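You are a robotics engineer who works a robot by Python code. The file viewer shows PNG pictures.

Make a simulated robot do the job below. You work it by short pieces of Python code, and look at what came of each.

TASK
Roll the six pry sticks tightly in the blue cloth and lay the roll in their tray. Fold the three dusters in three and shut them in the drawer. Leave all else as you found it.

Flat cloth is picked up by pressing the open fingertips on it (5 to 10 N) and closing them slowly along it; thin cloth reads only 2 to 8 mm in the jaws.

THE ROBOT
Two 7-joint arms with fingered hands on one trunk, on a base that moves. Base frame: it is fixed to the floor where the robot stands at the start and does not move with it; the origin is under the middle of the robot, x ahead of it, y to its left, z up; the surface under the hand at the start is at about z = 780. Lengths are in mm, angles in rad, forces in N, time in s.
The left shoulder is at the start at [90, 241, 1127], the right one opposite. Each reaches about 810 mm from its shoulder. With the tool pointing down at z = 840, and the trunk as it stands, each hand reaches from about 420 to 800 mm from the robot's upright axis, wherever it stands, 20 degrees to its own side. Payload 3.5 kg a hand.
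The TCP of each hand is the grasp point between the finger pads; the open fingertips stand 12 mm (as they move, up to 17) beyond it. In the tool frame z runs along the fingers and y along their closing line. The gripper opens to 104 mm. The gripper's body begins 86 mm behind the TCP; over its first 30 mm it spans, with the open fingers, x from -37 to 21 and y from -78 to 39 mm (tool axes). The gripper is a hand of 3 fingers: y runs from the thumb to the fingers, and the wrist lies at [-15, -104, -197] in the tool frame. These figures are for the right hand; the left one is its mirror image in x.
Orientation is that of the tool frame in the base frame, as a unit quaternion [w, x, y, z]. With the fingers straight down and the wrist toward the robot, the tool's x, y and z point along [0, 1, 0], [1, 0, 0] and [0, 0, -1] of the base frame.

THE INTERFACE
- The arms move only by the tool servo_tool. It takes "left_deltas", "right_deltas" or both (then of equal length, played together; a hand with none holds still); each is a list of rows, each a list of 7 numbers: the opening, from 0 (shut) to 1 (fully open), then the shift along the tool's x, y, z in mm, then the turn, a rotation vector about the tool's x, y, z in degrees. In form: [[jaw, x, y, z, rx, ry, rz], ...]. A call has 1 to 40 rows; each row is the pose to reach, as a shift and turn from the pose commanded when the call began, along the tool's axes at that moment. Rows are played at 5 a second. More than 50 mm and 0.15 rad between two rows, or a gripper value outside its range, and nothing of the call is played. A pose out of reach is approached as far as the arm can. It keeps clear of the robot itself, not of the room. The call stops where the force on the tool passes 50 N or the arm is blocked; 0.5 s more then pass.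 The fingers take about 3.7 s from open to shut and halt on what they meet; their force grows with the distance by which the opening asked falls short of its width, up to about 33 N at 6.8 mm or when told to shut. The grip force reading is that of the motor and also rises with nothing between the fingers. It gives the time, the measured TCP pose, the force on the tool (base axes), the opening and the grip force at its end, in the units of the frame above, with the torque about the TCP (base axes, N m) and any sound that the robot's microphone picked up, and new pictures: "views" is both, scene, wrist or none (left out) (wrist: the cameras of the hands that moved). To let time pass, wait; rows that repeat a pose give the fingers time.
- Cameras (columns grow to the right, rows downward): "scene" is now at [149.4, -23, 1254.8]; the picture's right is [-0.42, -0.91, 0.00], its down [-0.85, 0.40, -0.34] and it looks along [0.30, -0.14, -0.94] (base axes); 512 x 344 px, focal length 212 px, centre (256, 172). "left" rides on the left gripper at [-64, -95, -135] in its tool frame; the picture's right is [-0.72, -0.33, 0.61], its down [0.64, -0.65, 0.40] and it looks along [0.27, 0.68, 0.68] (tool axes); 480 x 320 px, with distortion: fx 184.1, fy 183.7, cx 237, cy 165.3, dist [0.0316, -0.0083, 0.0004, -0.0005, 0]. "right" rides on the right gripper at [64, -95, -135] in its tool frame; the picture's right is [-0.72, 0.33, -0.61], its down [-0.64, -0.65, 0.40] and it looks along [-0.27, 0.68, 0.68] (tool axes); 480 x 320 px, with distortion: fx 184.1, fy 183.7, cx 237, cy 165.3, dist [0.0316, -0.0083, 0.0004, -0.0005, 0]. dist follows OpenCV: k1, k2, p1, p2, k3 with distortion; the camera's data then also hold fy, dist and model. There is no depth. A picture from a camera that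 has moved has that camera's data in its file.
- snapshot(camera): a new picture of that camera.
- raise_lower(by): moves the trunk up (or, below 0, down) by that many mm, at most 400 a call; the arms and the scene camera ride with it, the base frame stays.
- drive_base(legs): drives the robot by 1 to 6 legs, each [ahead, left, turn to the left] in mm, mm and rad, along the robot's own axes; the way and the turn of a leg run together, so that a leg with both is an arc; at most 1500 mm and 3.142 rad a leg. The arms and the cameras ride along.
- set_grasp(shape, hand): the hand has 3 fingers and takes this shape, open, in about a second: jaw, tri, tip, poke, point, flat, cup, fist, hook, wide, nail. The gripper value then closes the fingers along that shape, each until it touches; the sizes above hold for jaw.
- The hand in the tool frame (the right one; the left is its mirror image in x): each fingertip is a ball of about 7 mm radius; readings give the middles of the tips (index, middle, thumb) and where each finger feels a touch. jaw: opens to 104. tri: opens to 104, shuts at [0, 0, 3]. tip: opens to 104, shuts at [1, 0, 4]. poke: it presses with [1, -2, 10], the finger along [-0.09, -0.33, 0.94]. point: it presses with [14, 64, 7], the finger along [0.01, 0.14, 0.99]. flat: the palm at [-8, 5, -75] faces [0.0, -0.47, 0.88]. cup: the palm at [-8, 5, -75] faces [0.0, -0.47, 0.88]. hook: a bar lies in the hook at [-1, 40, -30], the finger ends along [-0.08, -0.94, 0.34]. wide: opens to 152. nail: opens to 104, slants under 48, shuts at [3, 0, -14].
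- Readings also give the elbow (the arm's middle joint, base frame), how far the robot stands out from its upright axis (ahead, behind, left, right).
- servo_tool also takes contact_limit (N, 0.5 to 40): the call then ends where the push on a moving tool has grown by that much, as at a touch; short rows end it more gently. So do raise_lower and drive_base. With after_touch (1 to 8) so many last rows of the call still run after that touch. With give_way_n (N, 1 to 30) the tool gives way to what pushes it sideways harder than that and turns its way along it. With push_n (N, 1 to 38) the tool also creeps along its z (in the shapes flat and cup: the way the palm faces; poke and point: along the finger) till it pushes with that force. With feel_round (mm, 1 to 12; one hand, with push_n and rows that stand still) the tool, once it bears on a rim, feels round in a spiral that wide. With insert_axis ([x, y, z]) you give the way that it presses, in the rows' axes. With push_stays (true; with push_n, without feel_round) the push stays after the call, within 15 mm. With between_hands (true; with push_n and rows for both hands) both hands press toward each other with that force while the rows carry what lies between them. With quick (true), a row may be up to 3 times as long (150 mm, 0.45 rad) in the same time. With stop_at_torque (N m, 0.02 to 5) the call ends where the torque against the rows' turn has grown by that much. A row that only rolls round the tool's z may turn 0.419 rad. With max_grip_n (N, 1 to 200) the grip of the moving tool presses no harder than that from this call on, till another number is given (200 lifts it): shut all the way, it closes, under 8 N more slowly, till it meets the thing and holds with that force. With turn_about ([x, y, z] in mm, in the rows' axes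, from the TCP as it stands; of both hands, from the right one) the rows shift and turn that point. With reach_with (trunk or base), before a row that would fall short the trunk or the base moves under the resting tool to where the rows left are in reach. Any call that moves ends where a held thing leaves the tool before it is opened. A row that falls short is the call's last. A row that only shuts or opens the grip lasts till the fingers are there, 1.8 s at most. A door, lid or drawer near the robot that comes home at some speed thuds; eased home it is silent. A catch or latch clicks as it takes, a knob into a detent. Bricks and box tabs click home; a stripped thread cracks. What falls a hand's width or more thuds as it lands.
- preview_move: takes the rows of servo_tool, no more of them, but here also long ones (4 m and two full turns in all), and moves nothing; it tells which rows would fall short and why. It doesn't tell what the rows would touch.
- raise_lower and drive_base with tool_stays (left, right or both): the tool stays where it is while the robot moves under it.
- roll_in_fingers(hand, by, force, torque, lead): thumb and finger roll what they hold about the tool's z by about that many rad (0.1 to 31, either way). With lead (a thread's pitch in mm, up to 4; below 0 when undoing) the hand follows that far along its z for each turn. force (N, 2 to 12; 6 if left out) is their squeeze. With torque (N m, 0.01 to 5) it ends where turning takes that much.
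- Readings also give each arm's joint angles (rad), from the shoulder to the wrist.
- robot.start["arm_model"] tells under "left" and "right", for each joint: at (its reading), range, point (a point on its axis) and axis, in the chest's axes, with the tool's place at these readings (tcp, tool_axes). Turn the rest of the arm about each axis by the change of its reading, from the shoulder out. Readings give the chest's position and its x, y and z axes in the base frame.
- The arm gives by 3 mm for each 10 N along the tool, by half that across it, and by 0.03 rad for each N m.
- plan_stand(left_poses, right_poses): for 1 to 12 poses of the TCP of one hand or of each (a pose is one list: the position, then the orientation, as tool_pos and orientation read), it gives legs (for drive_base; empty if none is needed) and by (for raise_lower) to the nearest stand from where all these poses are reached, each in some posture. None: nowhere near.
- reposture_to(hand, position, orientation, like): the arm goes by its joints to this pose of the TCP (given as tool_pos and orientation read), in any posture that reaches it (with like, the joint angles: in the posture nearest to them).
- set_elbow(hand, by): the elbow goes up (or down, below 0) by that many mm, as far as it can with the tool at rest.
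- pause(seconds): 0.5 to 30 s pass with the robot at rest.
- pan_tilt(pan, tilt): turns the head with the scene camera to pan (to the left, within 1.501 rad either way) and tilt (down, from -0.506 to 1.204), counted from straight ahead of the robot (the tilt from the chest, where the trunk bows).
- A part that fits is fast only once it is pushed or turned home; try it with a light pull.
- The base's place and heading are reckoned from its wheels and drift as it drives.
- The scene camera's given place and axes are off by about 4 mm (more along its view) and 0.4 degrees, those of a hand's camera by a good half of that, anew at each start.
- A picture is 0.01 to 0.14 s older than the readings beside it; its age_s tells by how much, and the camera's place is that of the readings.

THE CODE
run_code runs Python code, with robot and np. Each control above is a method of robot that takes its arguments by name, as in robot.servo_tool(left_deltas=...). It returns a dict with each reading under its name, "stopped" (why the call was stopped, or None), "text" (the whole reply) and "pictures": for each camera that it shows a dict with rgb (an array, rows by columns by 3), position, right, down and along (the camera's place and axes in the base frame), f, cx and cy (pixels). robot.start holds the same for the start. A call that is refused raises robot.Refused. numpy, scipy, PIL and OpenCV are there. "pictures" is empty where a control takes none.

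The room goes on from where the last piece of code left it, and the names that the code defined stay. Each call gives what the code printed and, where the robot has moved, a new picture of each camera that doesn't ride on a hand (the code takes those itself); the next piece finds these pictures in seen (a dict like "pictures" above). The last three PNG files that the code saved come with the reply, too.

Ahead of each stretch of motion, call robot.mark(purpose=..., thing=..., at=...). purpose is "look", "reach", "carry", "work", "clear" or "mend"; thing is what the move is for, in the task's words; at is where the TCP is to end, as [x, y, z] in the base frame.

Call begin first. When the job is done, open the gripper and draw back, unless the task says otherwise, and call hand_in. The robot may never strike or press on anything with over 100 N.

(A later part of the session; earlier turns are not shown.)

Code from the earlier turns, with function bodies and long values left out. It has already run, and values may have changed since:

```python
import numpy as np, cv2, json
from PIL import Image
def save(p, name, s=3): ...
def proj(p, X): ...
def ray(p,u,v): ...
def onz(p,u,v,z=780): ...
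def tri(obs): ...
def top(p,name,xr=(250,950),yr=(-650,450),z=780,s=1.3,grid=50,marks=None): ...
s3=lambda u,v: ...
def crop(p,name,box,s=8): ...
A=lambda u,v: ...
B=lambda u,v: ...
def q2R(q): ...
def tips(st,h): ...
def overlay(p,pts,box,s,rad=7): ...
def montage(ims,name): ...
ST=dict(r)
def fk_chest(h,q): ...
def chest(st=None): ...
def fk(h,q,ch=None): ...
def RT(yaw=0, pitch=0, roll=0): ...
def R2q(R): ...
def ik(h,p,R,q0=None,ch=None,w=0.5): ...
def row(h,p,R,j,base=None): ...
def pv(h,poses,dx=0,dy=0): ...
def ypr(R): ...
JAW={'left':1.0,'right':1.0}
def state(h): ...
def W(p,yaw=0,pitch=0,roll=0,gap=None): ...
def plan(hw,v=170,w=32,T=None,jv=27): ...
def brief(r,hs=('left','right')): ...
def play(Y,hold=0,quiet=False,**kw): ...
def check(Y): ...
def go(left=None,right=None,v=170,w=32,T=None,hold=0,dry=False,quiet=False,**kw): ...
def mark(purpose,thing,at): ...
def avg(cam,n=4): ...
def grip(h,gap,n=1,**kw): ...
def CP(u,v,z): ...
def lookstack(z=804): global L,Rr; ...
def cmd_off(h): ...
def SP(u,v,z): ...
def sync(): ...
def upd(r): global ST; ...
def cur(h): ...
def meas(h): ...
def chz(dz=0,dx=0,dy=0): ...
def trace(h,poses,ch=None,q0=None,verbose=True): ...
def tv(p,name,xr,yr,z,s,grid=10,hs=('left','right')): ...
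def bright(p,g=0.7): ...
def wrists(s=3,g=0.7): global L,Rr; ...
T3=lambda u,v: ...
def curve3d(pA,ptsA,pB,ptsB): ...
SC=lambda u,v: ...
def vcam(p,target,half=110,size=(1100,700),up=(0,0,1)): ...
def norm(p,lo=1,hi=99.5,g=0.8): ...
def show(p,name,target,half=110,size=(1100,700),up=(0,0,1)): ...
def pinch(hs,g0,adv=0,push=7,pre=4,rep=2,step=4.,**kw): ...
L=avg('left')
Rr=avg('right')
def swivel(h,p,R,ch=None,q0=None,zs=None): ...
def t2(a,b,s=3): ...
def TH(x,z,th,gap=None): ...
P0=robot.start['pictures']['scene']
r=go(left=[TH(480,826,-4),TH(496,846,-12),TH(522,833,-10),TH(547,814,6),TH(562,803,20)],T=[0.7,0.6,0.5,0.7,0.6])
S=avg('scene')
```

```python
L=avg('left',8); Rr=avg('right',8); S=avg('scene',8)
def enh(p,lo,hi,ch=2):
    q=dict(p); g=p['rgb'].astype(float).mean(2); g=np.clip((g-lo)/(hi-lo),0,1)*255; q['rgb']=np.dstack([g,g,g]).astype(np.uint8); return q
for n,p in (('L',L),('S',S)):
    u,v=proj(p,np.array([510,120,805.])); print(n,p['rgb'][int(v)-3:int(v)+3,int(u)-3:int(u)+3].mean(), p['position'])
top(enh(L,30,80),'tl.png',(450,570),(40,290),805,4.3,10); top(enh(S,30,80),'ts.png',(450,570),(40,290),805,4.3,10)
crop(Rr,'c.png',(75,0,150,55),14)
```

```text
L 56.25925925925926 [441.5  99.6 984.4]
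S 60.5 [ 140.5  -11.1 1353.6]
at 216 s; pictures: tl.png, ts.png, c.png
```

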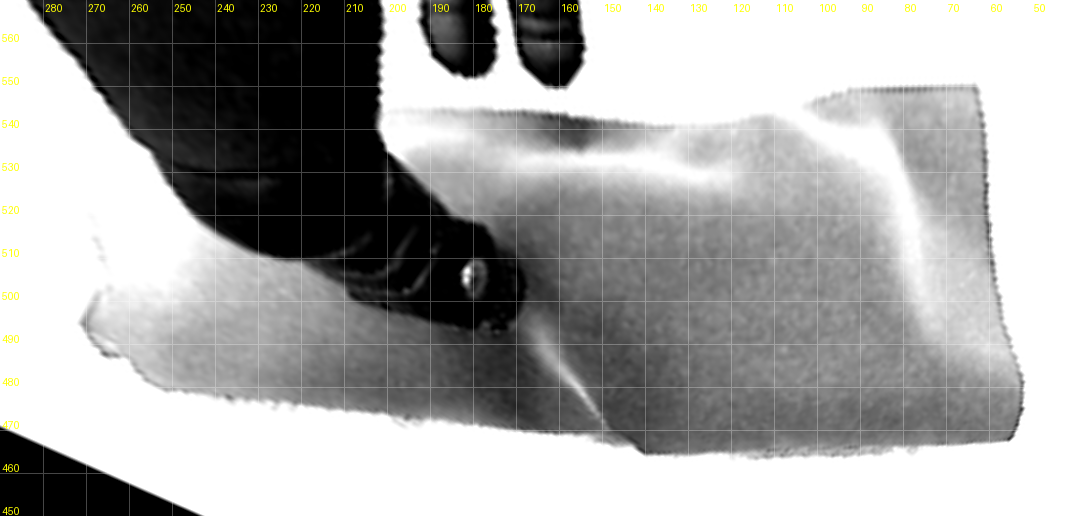

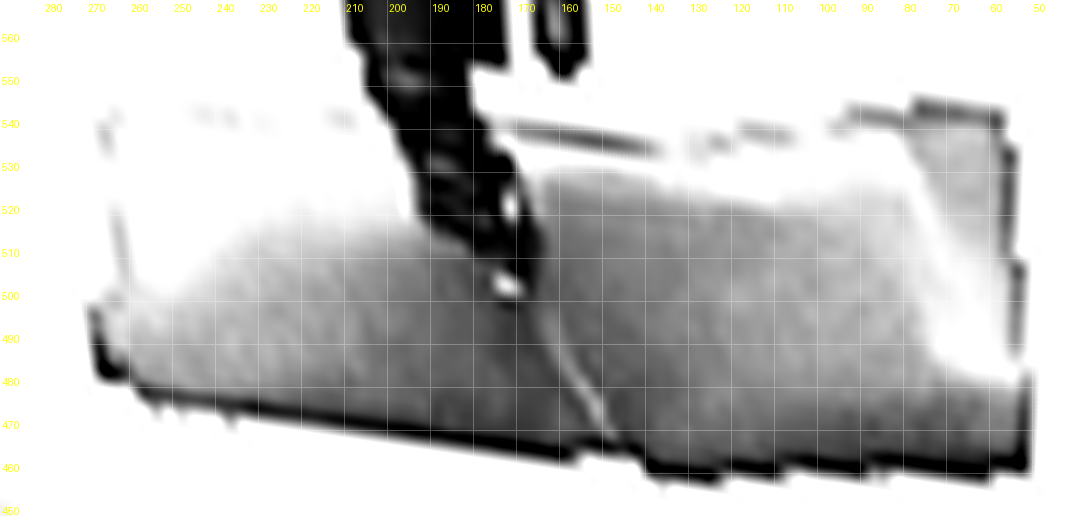

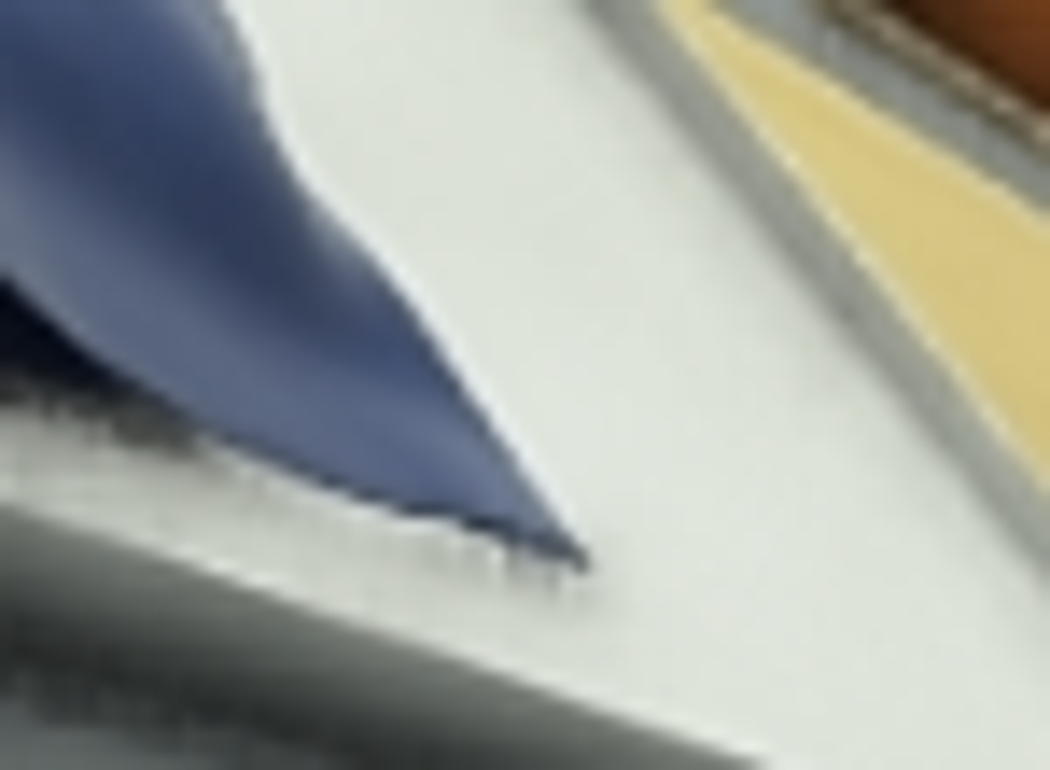

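```python
def THB(x,y,z,th,gap,yaw=-4):
    R=RT(yaw,th,0); return W(np.array([x,y,z])-R@np.array([0,-(gap/2+8),3.]),yaw,th,0,gap)
mark('mend','roll of pry sticks: draw the wrap tight',list(THB(440,137,797,18,76)[:3].round()))
r=go(left=[THB(480,146,832,6,58),THB(471,136,812,17,76)],T=[0.9,0.9],max_grip_n=200)
r=go(left=[THB(471,136,795.5,18,76)],T=[0.9],contact_limit=3.5)
print(tips(ST,'left').round(1))
wrists(); save(bright(L),'a.png',3); show(Rr,'b.png',(505,70,800),80)
```

```text
t 217.8 stopped: None
  left [513.8, 132.4, 828.6] [-4.  16.8  0. ] F [-0.1, 0.0, 0.0] gap 76.8 grip 0.0 elb [275.0, 411.0, 1072.0]
  + left joints allow a turn about the tool's z of [1.396, -1.92]
t 219.1 stopped: None
  left [513.3, 132.9, 812.3] [-3.9 18.2 -0.1] F [-0.1, -0.2, 1.2] gap 77.1 grip 0.1 elb [270.0, 409.0, 1062.0]
  + left joints allow a turn about the tool's z of [5.934, -1.92]
[[555.9 124.  822.8]
 [558.  141.1 821.9]
 [470.4 135.5 794.3]]
at 219 s; pictures: scene, a.png, b.png
```

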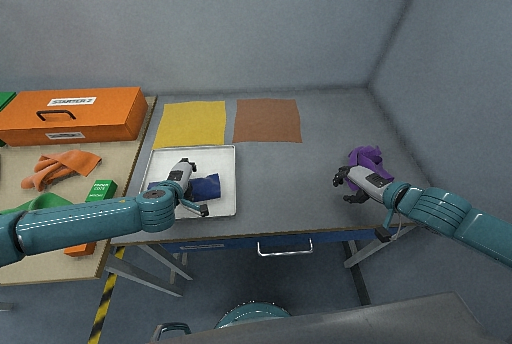

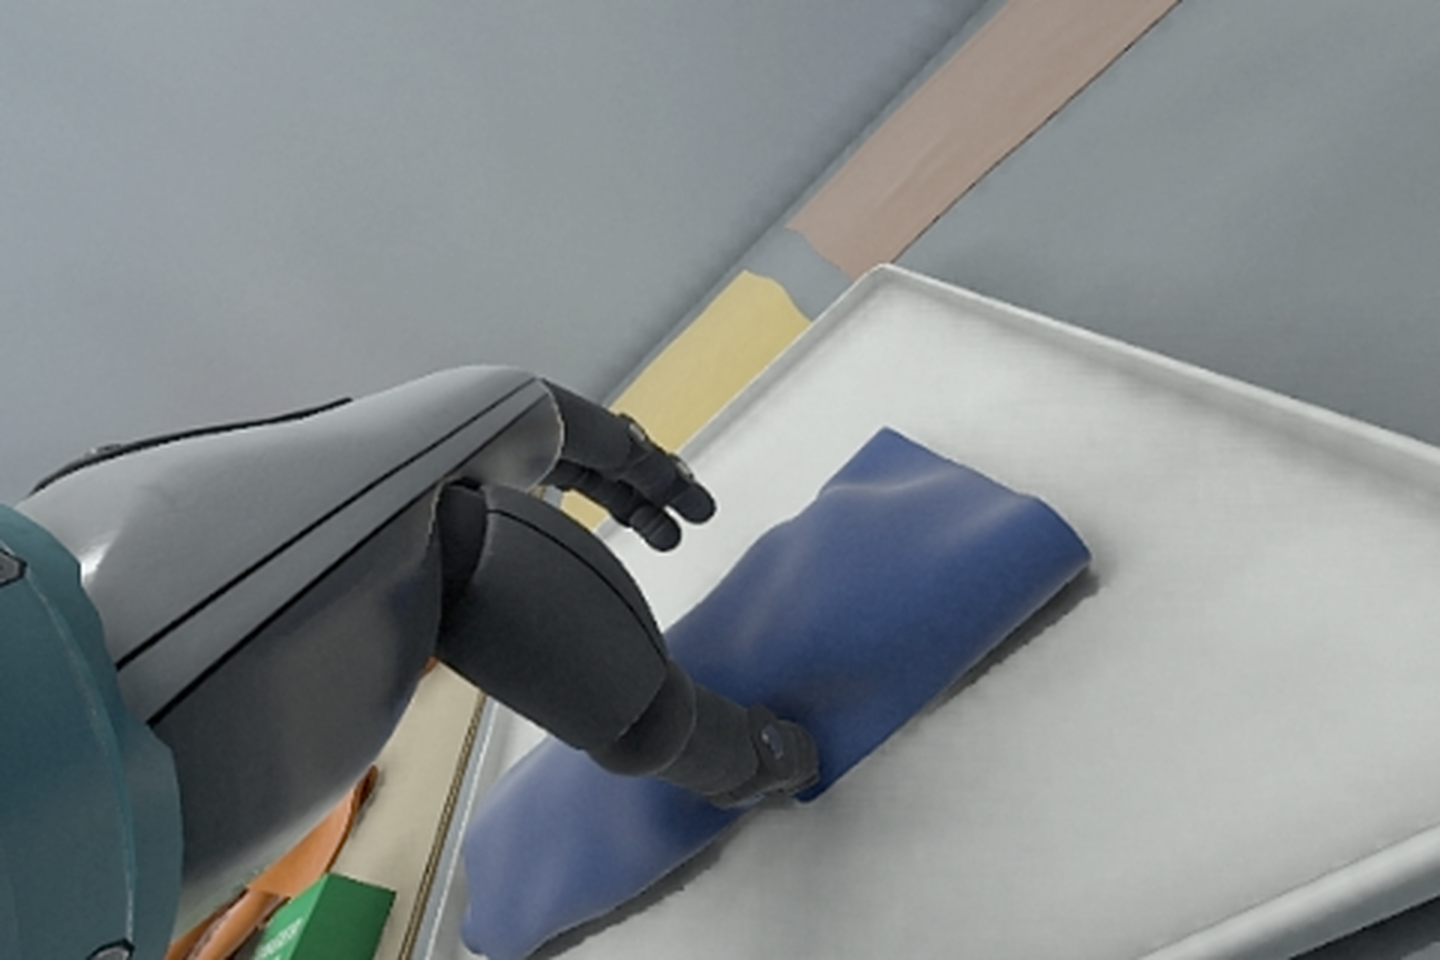

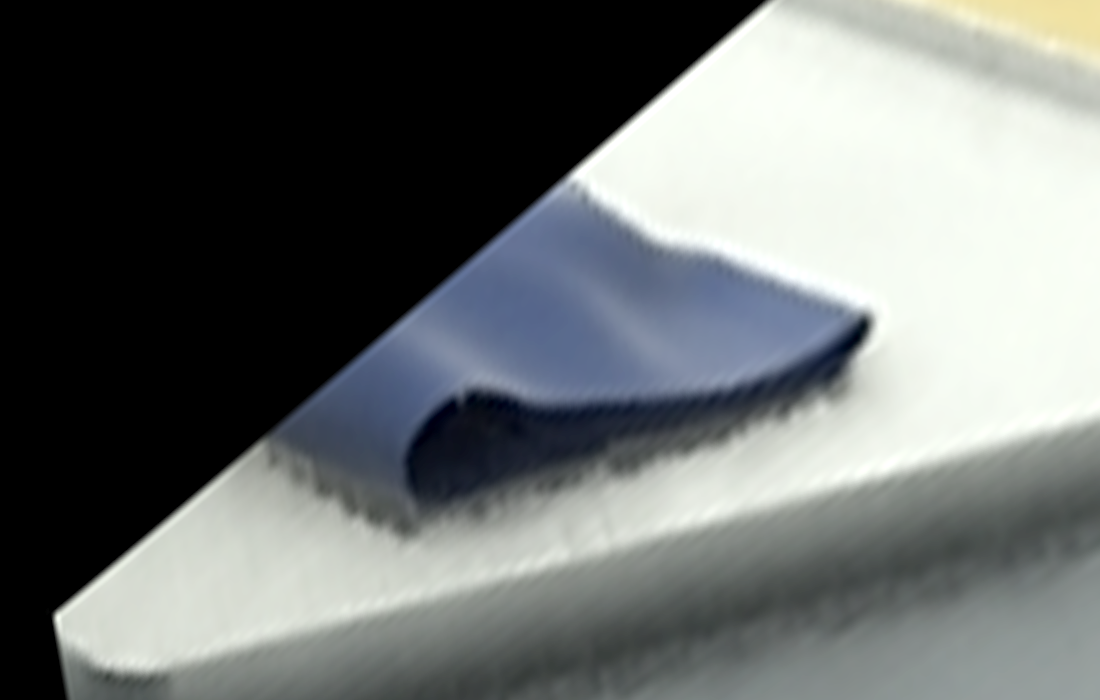

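```python
r=go(left=[THB(468,136.2,794.7,18,76),THB(449,137.5,794.7,18,76)],T=[0.3,0.9],contact_limit=6)
print(tips(ST,'left').round(1))
wrists(); save(bright(L),'a.png',3); show(Rr,'b.png',(505,70,800),80)
S=avg('scene'); top(bright(S),'ts.png',(420,590),(0,300),797,3.6,10)
```

```text
t 220.8 stopped: None
  left [491.4, 134.8, 811.6] [-3.9 18.3 -0.1] F [-0.1, 0.0, 0.1] gap 74.4 grip 0.1 elb [260.0, 416.0, 1057.0]
  + left joints allow a turn about the tool's z of [5.934, -1.745]
[[533.9 125.9 822.2]
 [536.  143.  821.3]
 [448.6 137.4 793.5]]
at 221 s; pictures: scene, a.png, b.png, ts.png
```

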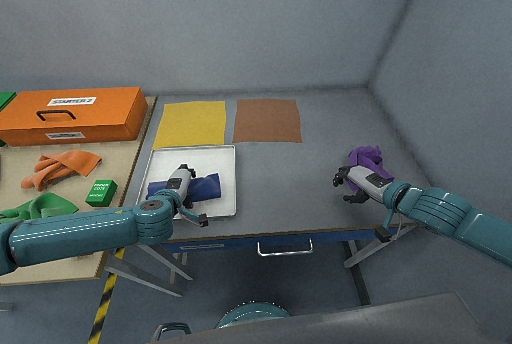

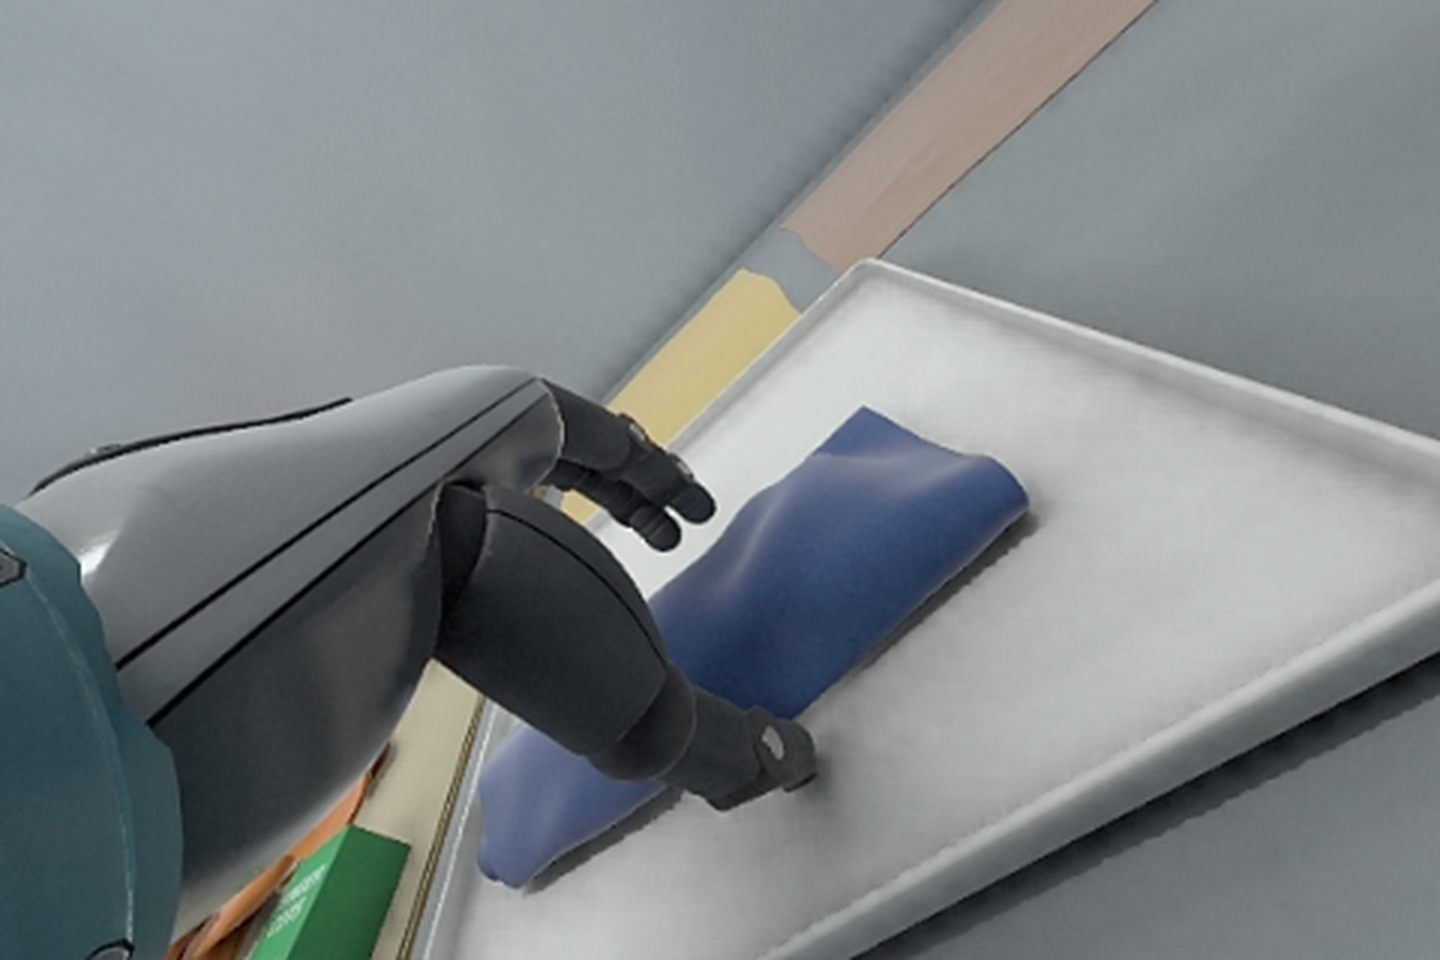

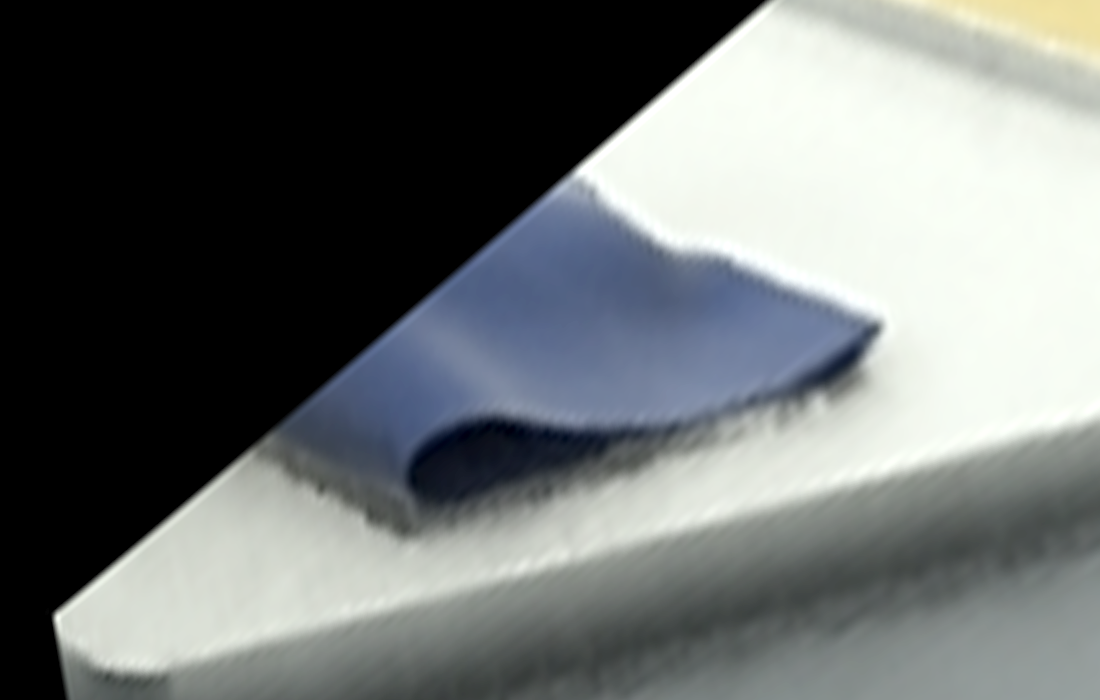

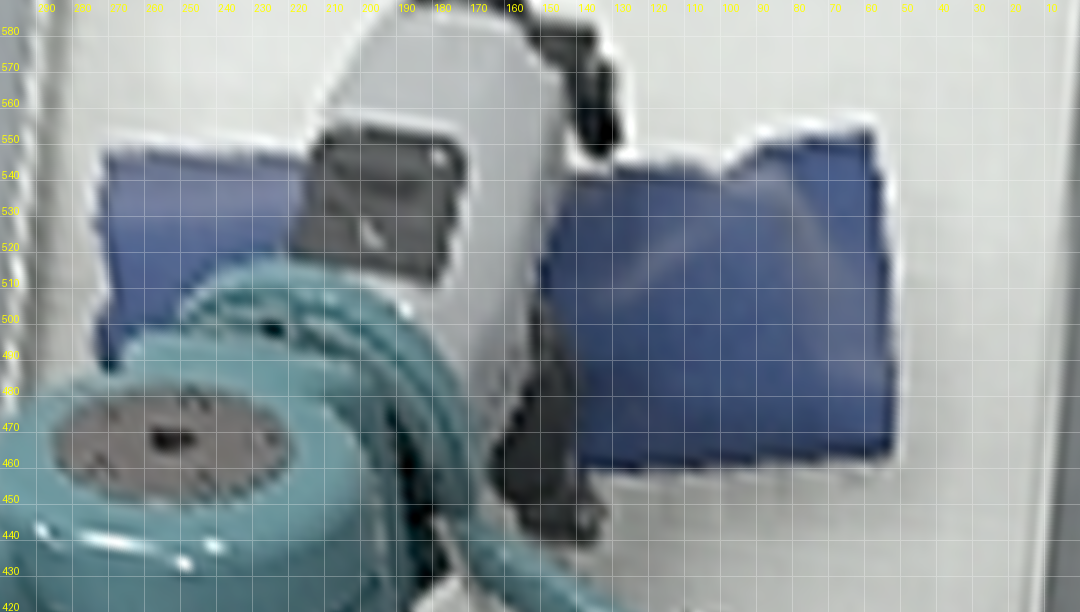

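```python
def bluemask(p):
    a=p['rgb'].astype(float); return (a[...,2]-a[...,0])
def hull_section(ps,y,xr=(440,580),zr=(780,830),thr=14):
    xs=np.arange(*xr,1.); zs=np.arange(zr[1],zr[0],-1.)
    out=np.zeros((len(zs),len(xs),3),np.uint8)
    for k,p in enumerate(ps):
        m=bluemask(p).astype(np.float32); g=p['rgb'].astype(np.float32).mean(2)
        for i,z in enumerate(zs):
            for j,x in enumerate(xs):
                u,v=proj(p,np.array([x,y,z]))
                if 0<=u<m.shape[1]-1 and 0<=v<m.shape[0]-1:
                    out[i,j,k]=255 if cv2.getRectSubPix(g,(1,1),(float(u),float(v)))[0,0]<135 else 0
                else: out[i,j,k]=128
    return out
ims=[]
for y in (125,105,88):
    o=hull_section([L,S,Rr],y); o=cv2.resize(o,None,fx=6,fy=6,interpolation=cv2.INTER_NEAREST)
    for x in range(440,580,10): o[:,(x-440)*6]=(120,120,120)
    for z in range(830,780,-10): o[(830-z)*6]=(120,120,120)
    ims.append(o)
Image.fromarray(np.vstack(ims)).save('c.png'); print(L['position'])
```

```text
[355.6  80.2 909.9]
at 221 s; pictures: c.png
```

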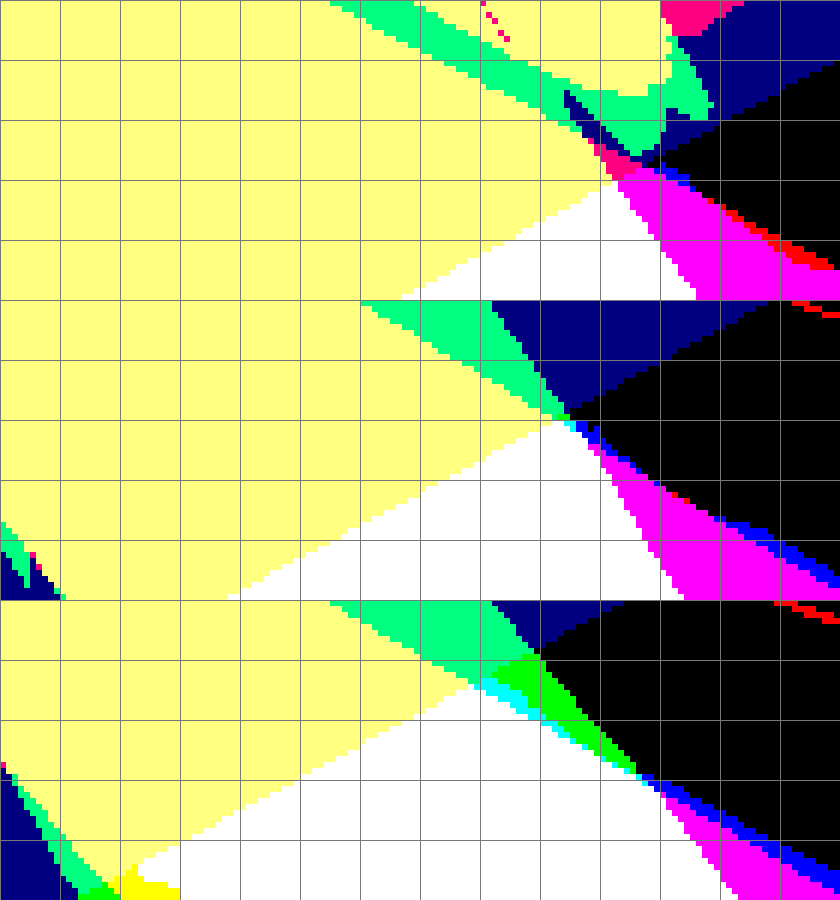

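```python
mark('mend','roll of pry sticks: grip again to lay the cloth end out',[508,159,799.5])
r=go(left=[THB(458,152,798,17,76),THB(462,161,797.5,8,76),THB(462,162,796.5,1,76)],T=[0.6,0.5,0.6],contact_limit=5)
print(tips(ST,'left').round(1))
r=go(left=[W((507,159,799.5),-4,1,0,50),W((507,159,799.5),-4,1,0,20)],T=[1.0,1.0],hold=1,max_grip_n=12)
print(tips(ST,'left').round(1))
wrists(); save(bright(L),'a.png',3); show(Rr,'b.png',(505,70,800),80)
```

```text
t 223.1 stopped: None
  left [507.3, 158.3, 799.9] [-4.   0.8  0. ] F [-0.2, -0.3, 0.1] gap 74.4 grip 0.0 elb [282.0, 415.0, 1091.0]
  + left joints allow a turn about the tool's z of [0.698, -2.618]
[[551.  149.3 797. ]
 [552.8 166.4 795.9]
 [461.  161.2 795.5]]
t 225.6 stopped: None
  left [506.9, 159.3, 800.3] [-4.   0.8  0. ] F [0.9, 0.1, 2.1] gap 47.4 grip 11.9 elb [282.0, 416.0, 1091.0]
  + left_mean force [1.0, 0.0, 2.03]
  + left_touch [[-6.1, 26.3, 3.8], None, [0.0, -23.8, 2.7]]
  + right_mean force [0.89, -0.3, 0.1]
  + left joints allow a turn about the tool's z of [0.698, -2.618]
[[538.9 151.  797.3]
 [541.2 168.5 797.6]
 [478.2 162.  797.7]]
at 226 s; pictures: scene, a.png, b.png
```

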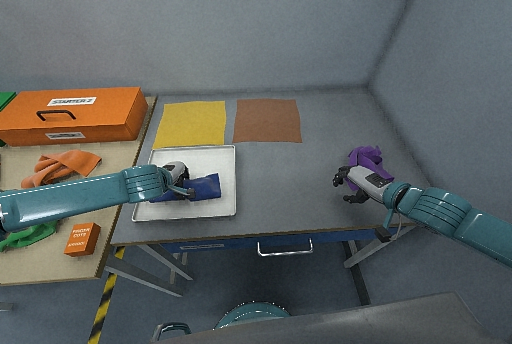

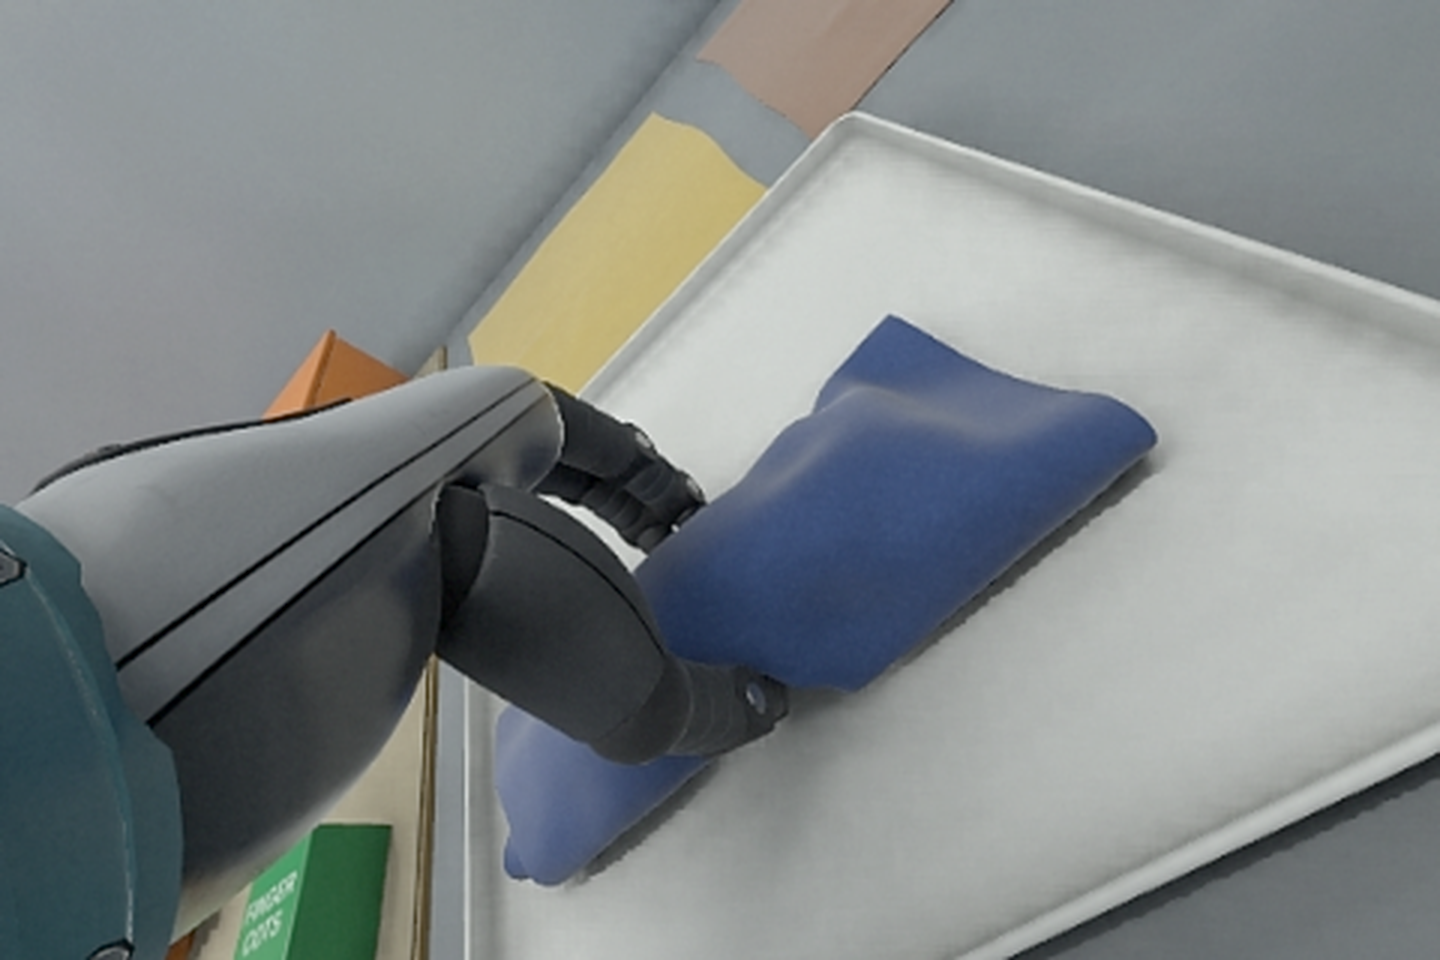

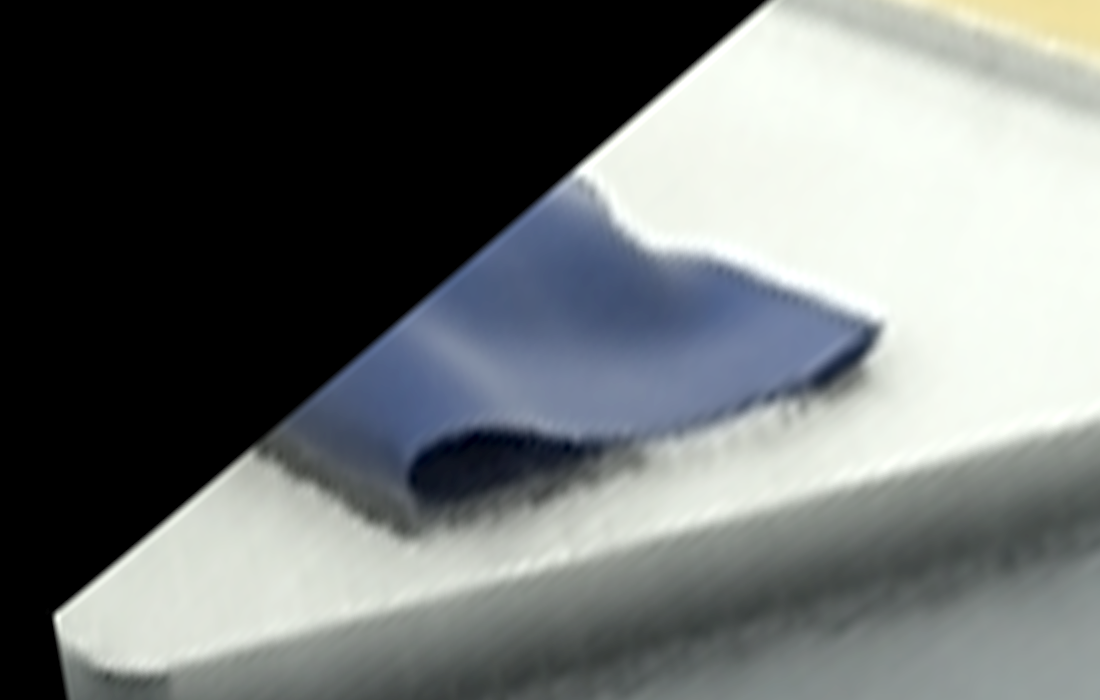

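```python
JAW['left']=47/104
r=go(left=[W((508.5,159,800),-4,1,0,53),W((508.5,159,795.5),-4,1,0,54)],T=[0.6,0.6],contact_limit=4)
print(tips(ST,'left').round(1))
p,_=cur('left')
r=go(left=[W(p,-4,1,0,20)],T=[1.0],hold=1,max_grip_n=12)
print(tips(ST,'left').round(1))
wrists(); save(bright(L),'a.png',3); show(Rr,'b.png',(505,70,800),80)
```

```text
t 227.8 stopped: None
  left [509.2, 159.0, 796.4] [-3.9  0.9 -0.1] F [-0.7, -0.2, 1.9] gap 53.7 grip 0.0 elb [282.0, 414.0, 1089.0]
  + left_touch [None, None, [-4.4, -39.6, 11.7]]
  + left joints allow a turn about the tool's z of [0.698, -2.618]
[[543.7 150.9 792.9]
 [543.2 167.8 792.3]
 [474.3 160.9 792.9]]
t 229.4 stopped: None
  left [509.3, 158.8, 796.5] [-4.5  0.9 -0. ] F [0.6, -0.4, 2.7] gap 45.9 grip 12.3 elb [282.0, 415.0, 1089.0]
  + left_touch [[-6.2, 23.7, 3.3], [11.5, 24.3, 4.8], [-0.9, -26.9, 4.4]]
  + left joints allow a turn about the tool's z of [0.698, -2.618]
[[538.5 150.  793. ]
 [540.5 166.9 793.9]
 [477.5 161.2 792.5]]
at 230 s; pictures: scene, a.png, b.png
```

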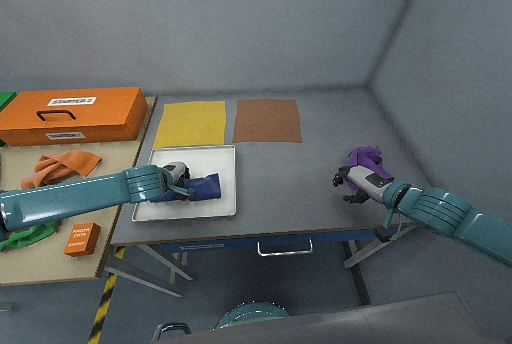

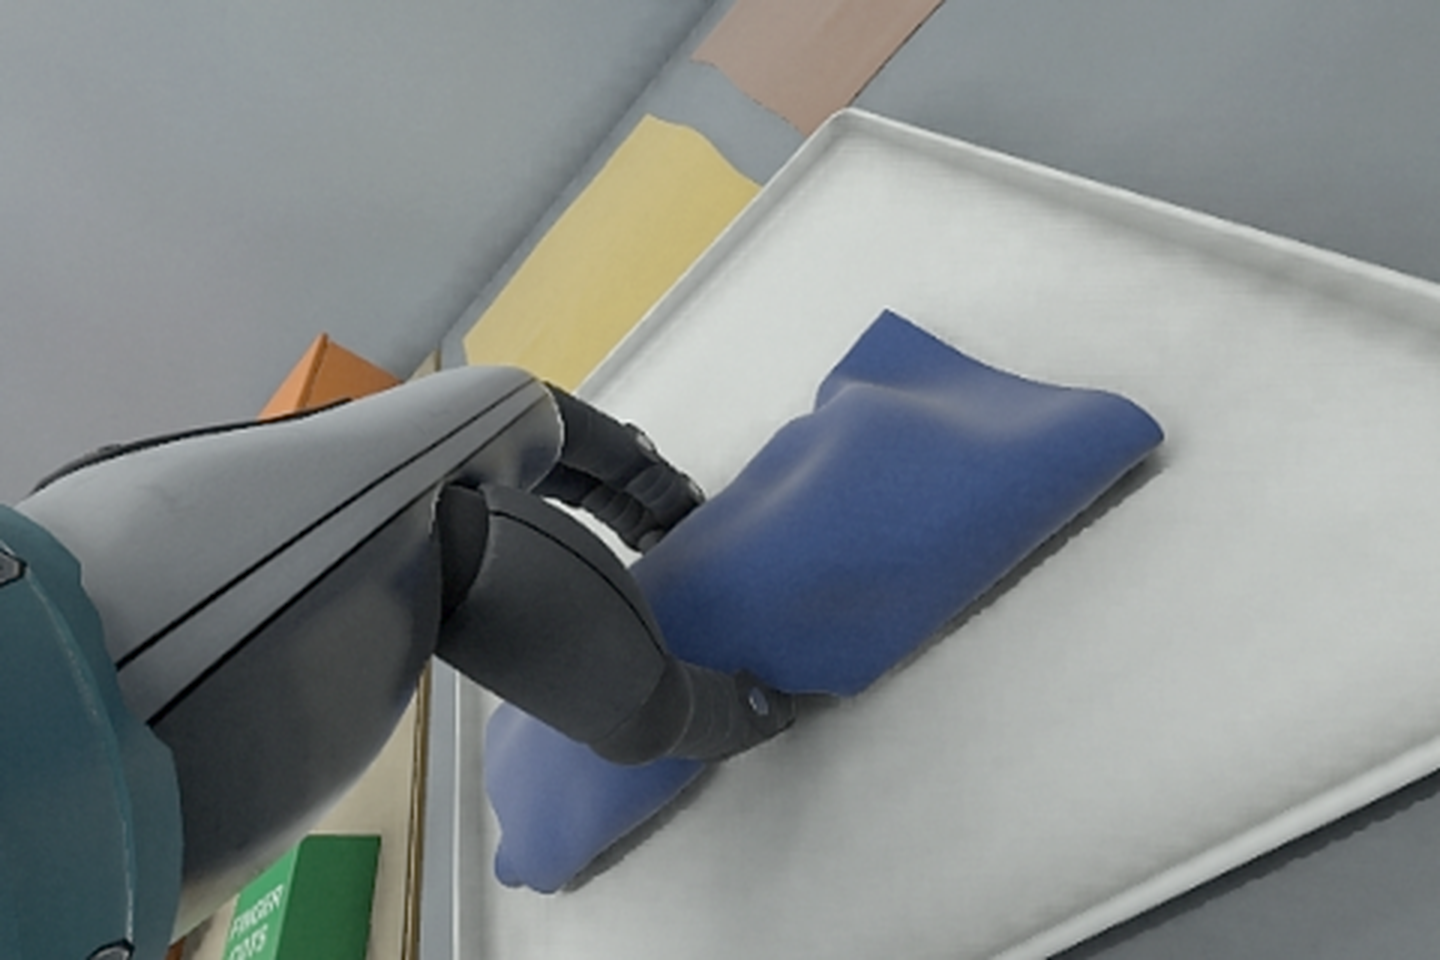

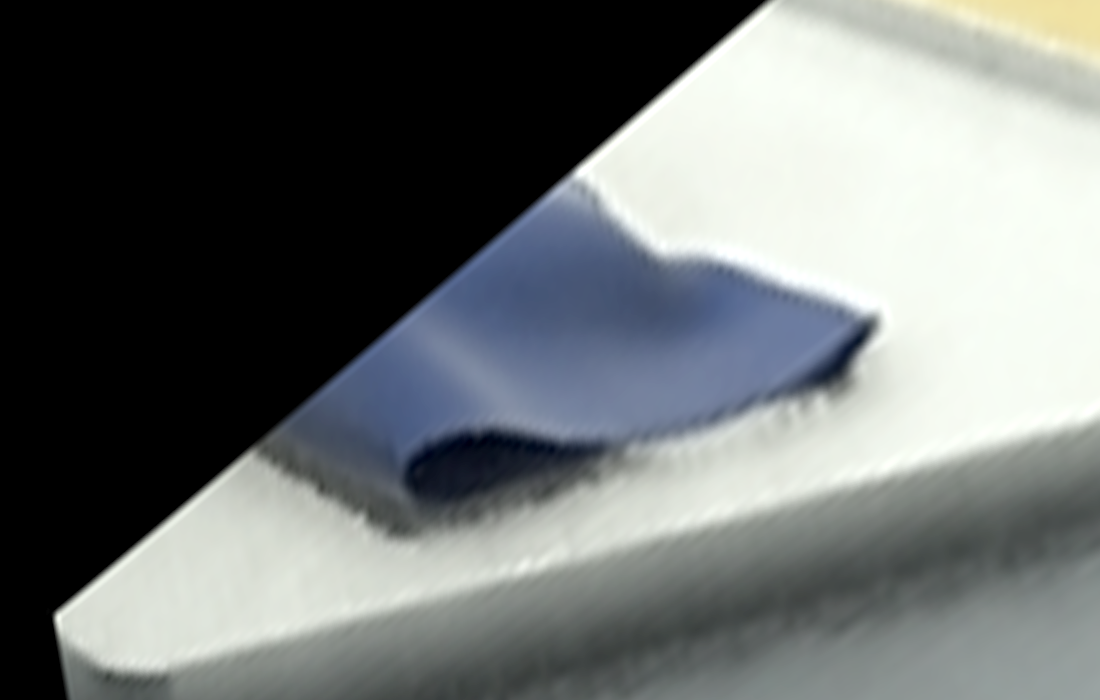

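```python
mark('mend','roll of pry sticks: lay the cloth end out to tighten the wrap',[590,153,797])
r=go(left=[TH(480,806,1),TH(484,832,-3),TH(494,846,-10)],T=[0.6,0.7,0.6])
print(tips(ST,'left').round(1))
wrists(); save(bright(L),'a.png',3); show(Rr,'b.png',(520,60,820),80)
```

```text
t 232.0 stopped: None
  left [523.5, 157.5, 844.5] [-3.9 -9.7  0.2] F [-0.7, -0.5, -1.9] gap 44.7 grip 11.9 elb [306.0, 404.0, 1125.0]
  + left_touch [[-6.6, 22.9, 4.4], [12.1, 24.0, 3.7], [0.1, -25.6, 2.9]]
  + left joints allow a turn about the tool's z of [1.92, -1.92]
[[551.1 149.1 835.4]
 [553.6 166.  836.4]
 [491.5 159.6 846.4]]
at 232 s; pictures: scene, a.png, b.png
```

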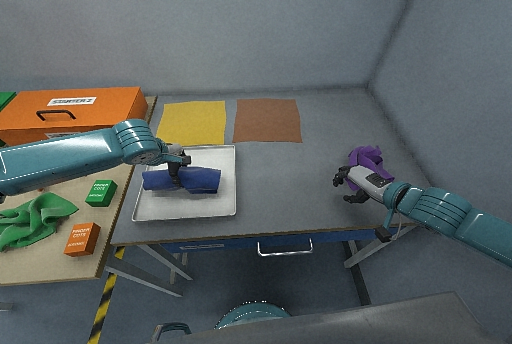

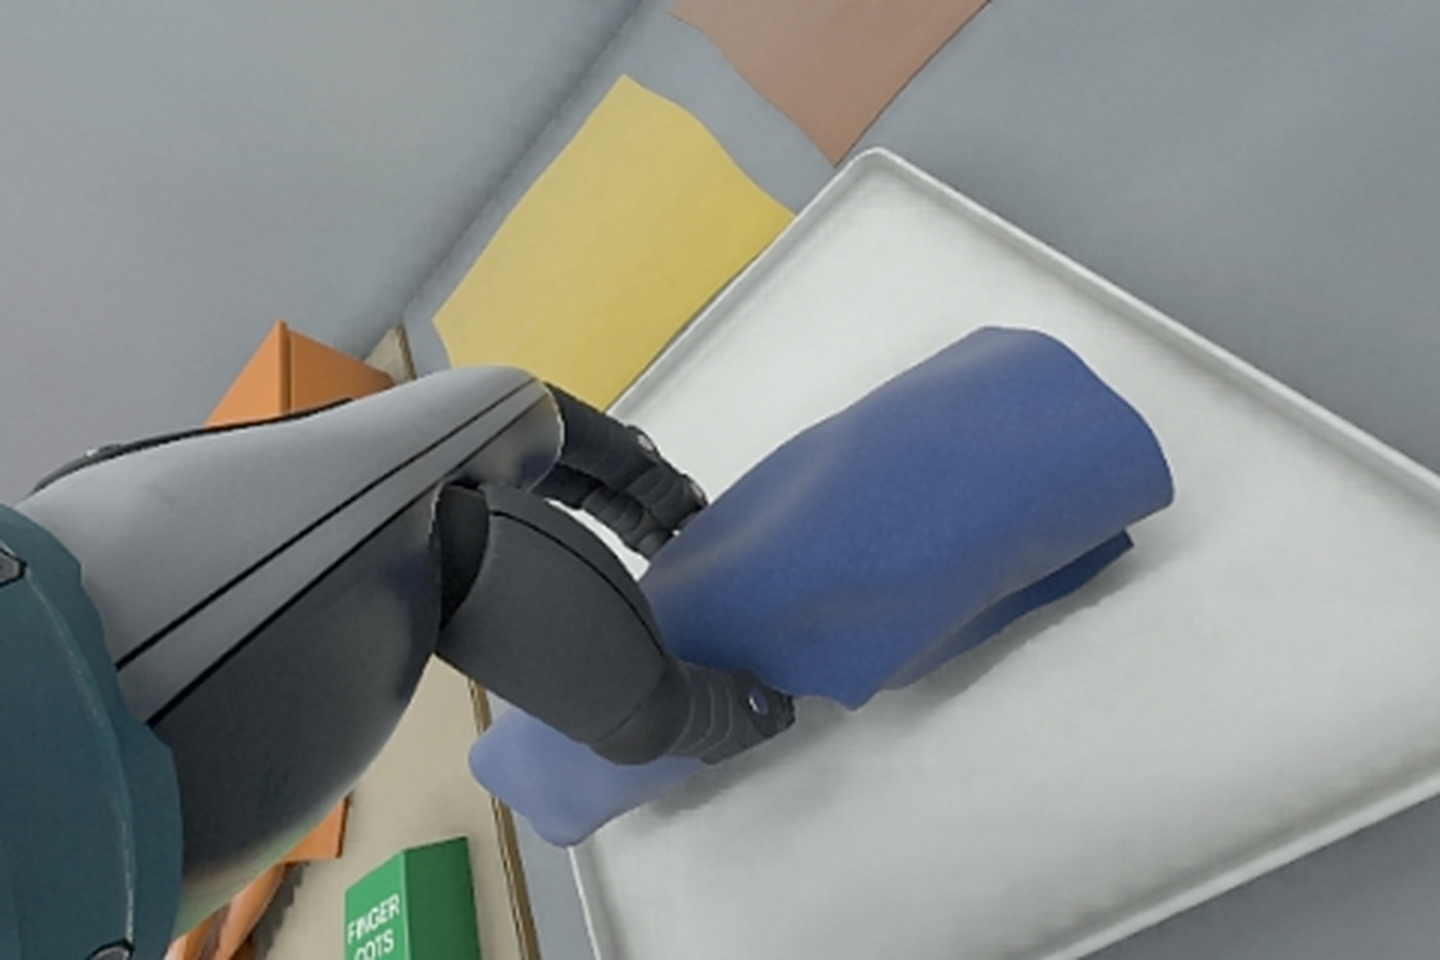

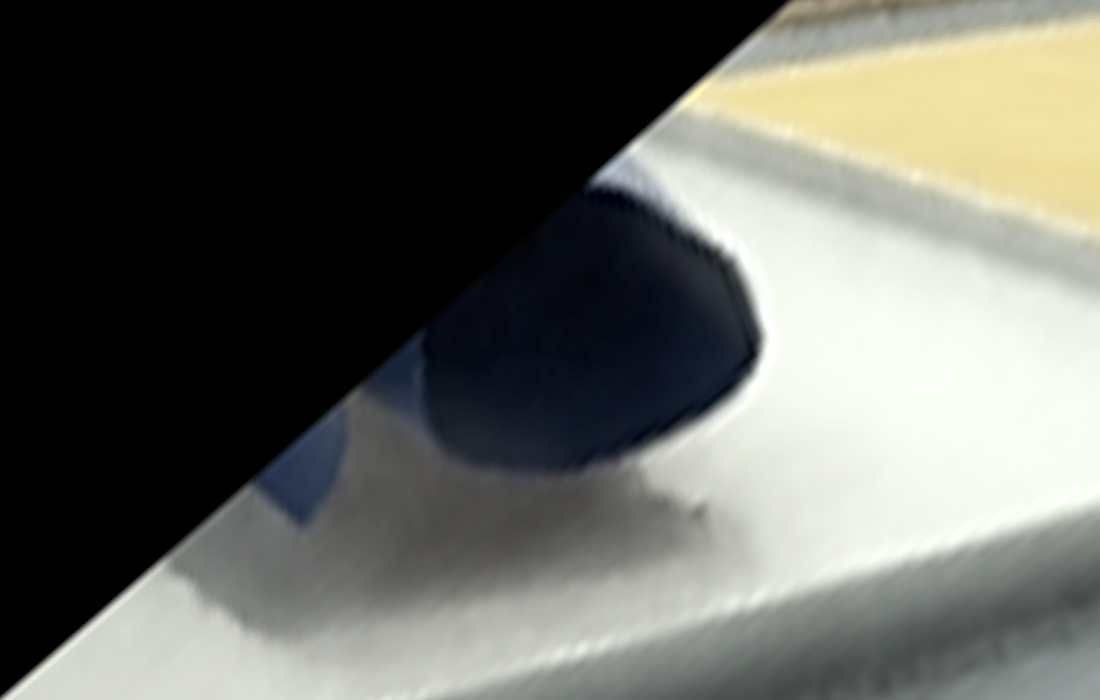

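```python
mark('work','roll of pry sticks: tuck the cloth end under',[560,155,830])
r=go(left=[TH(560,856,15),TH(622,850,44),TH(612,832,48),TH(575,815,46),TH(545,808,42)],T=[0.9,1.0,0.5,0.7,0.6])
print(tips(ST,'left').round(1))
wrists(); save(bright(L),'a.png',3); show(Rr,'b.png',(570,50,805),80)
```

```text
t 236.2 stopped: None
  left [565.1, 155.0, 829.7] [-4.3 41.9  0.2] F [-0.1, -0.4, -0.4] gap 44.4 grip 12.6 elb [243.0, 409.0, 1029.0]
  + left_touch [[-4.7, 23.2, 3.7], [12.3, 24.3, 3.6], [-0.5, -26.4, 3.2]]
  + left joints allow a turn about the tool's z of [5.585, -2.967]
[[587.7 147.  845.4]
 [591.3 164.5 846.7]
 [543.8 156.5 805.8]]
at 236 s; pictures: scene, a.png, b.png
```

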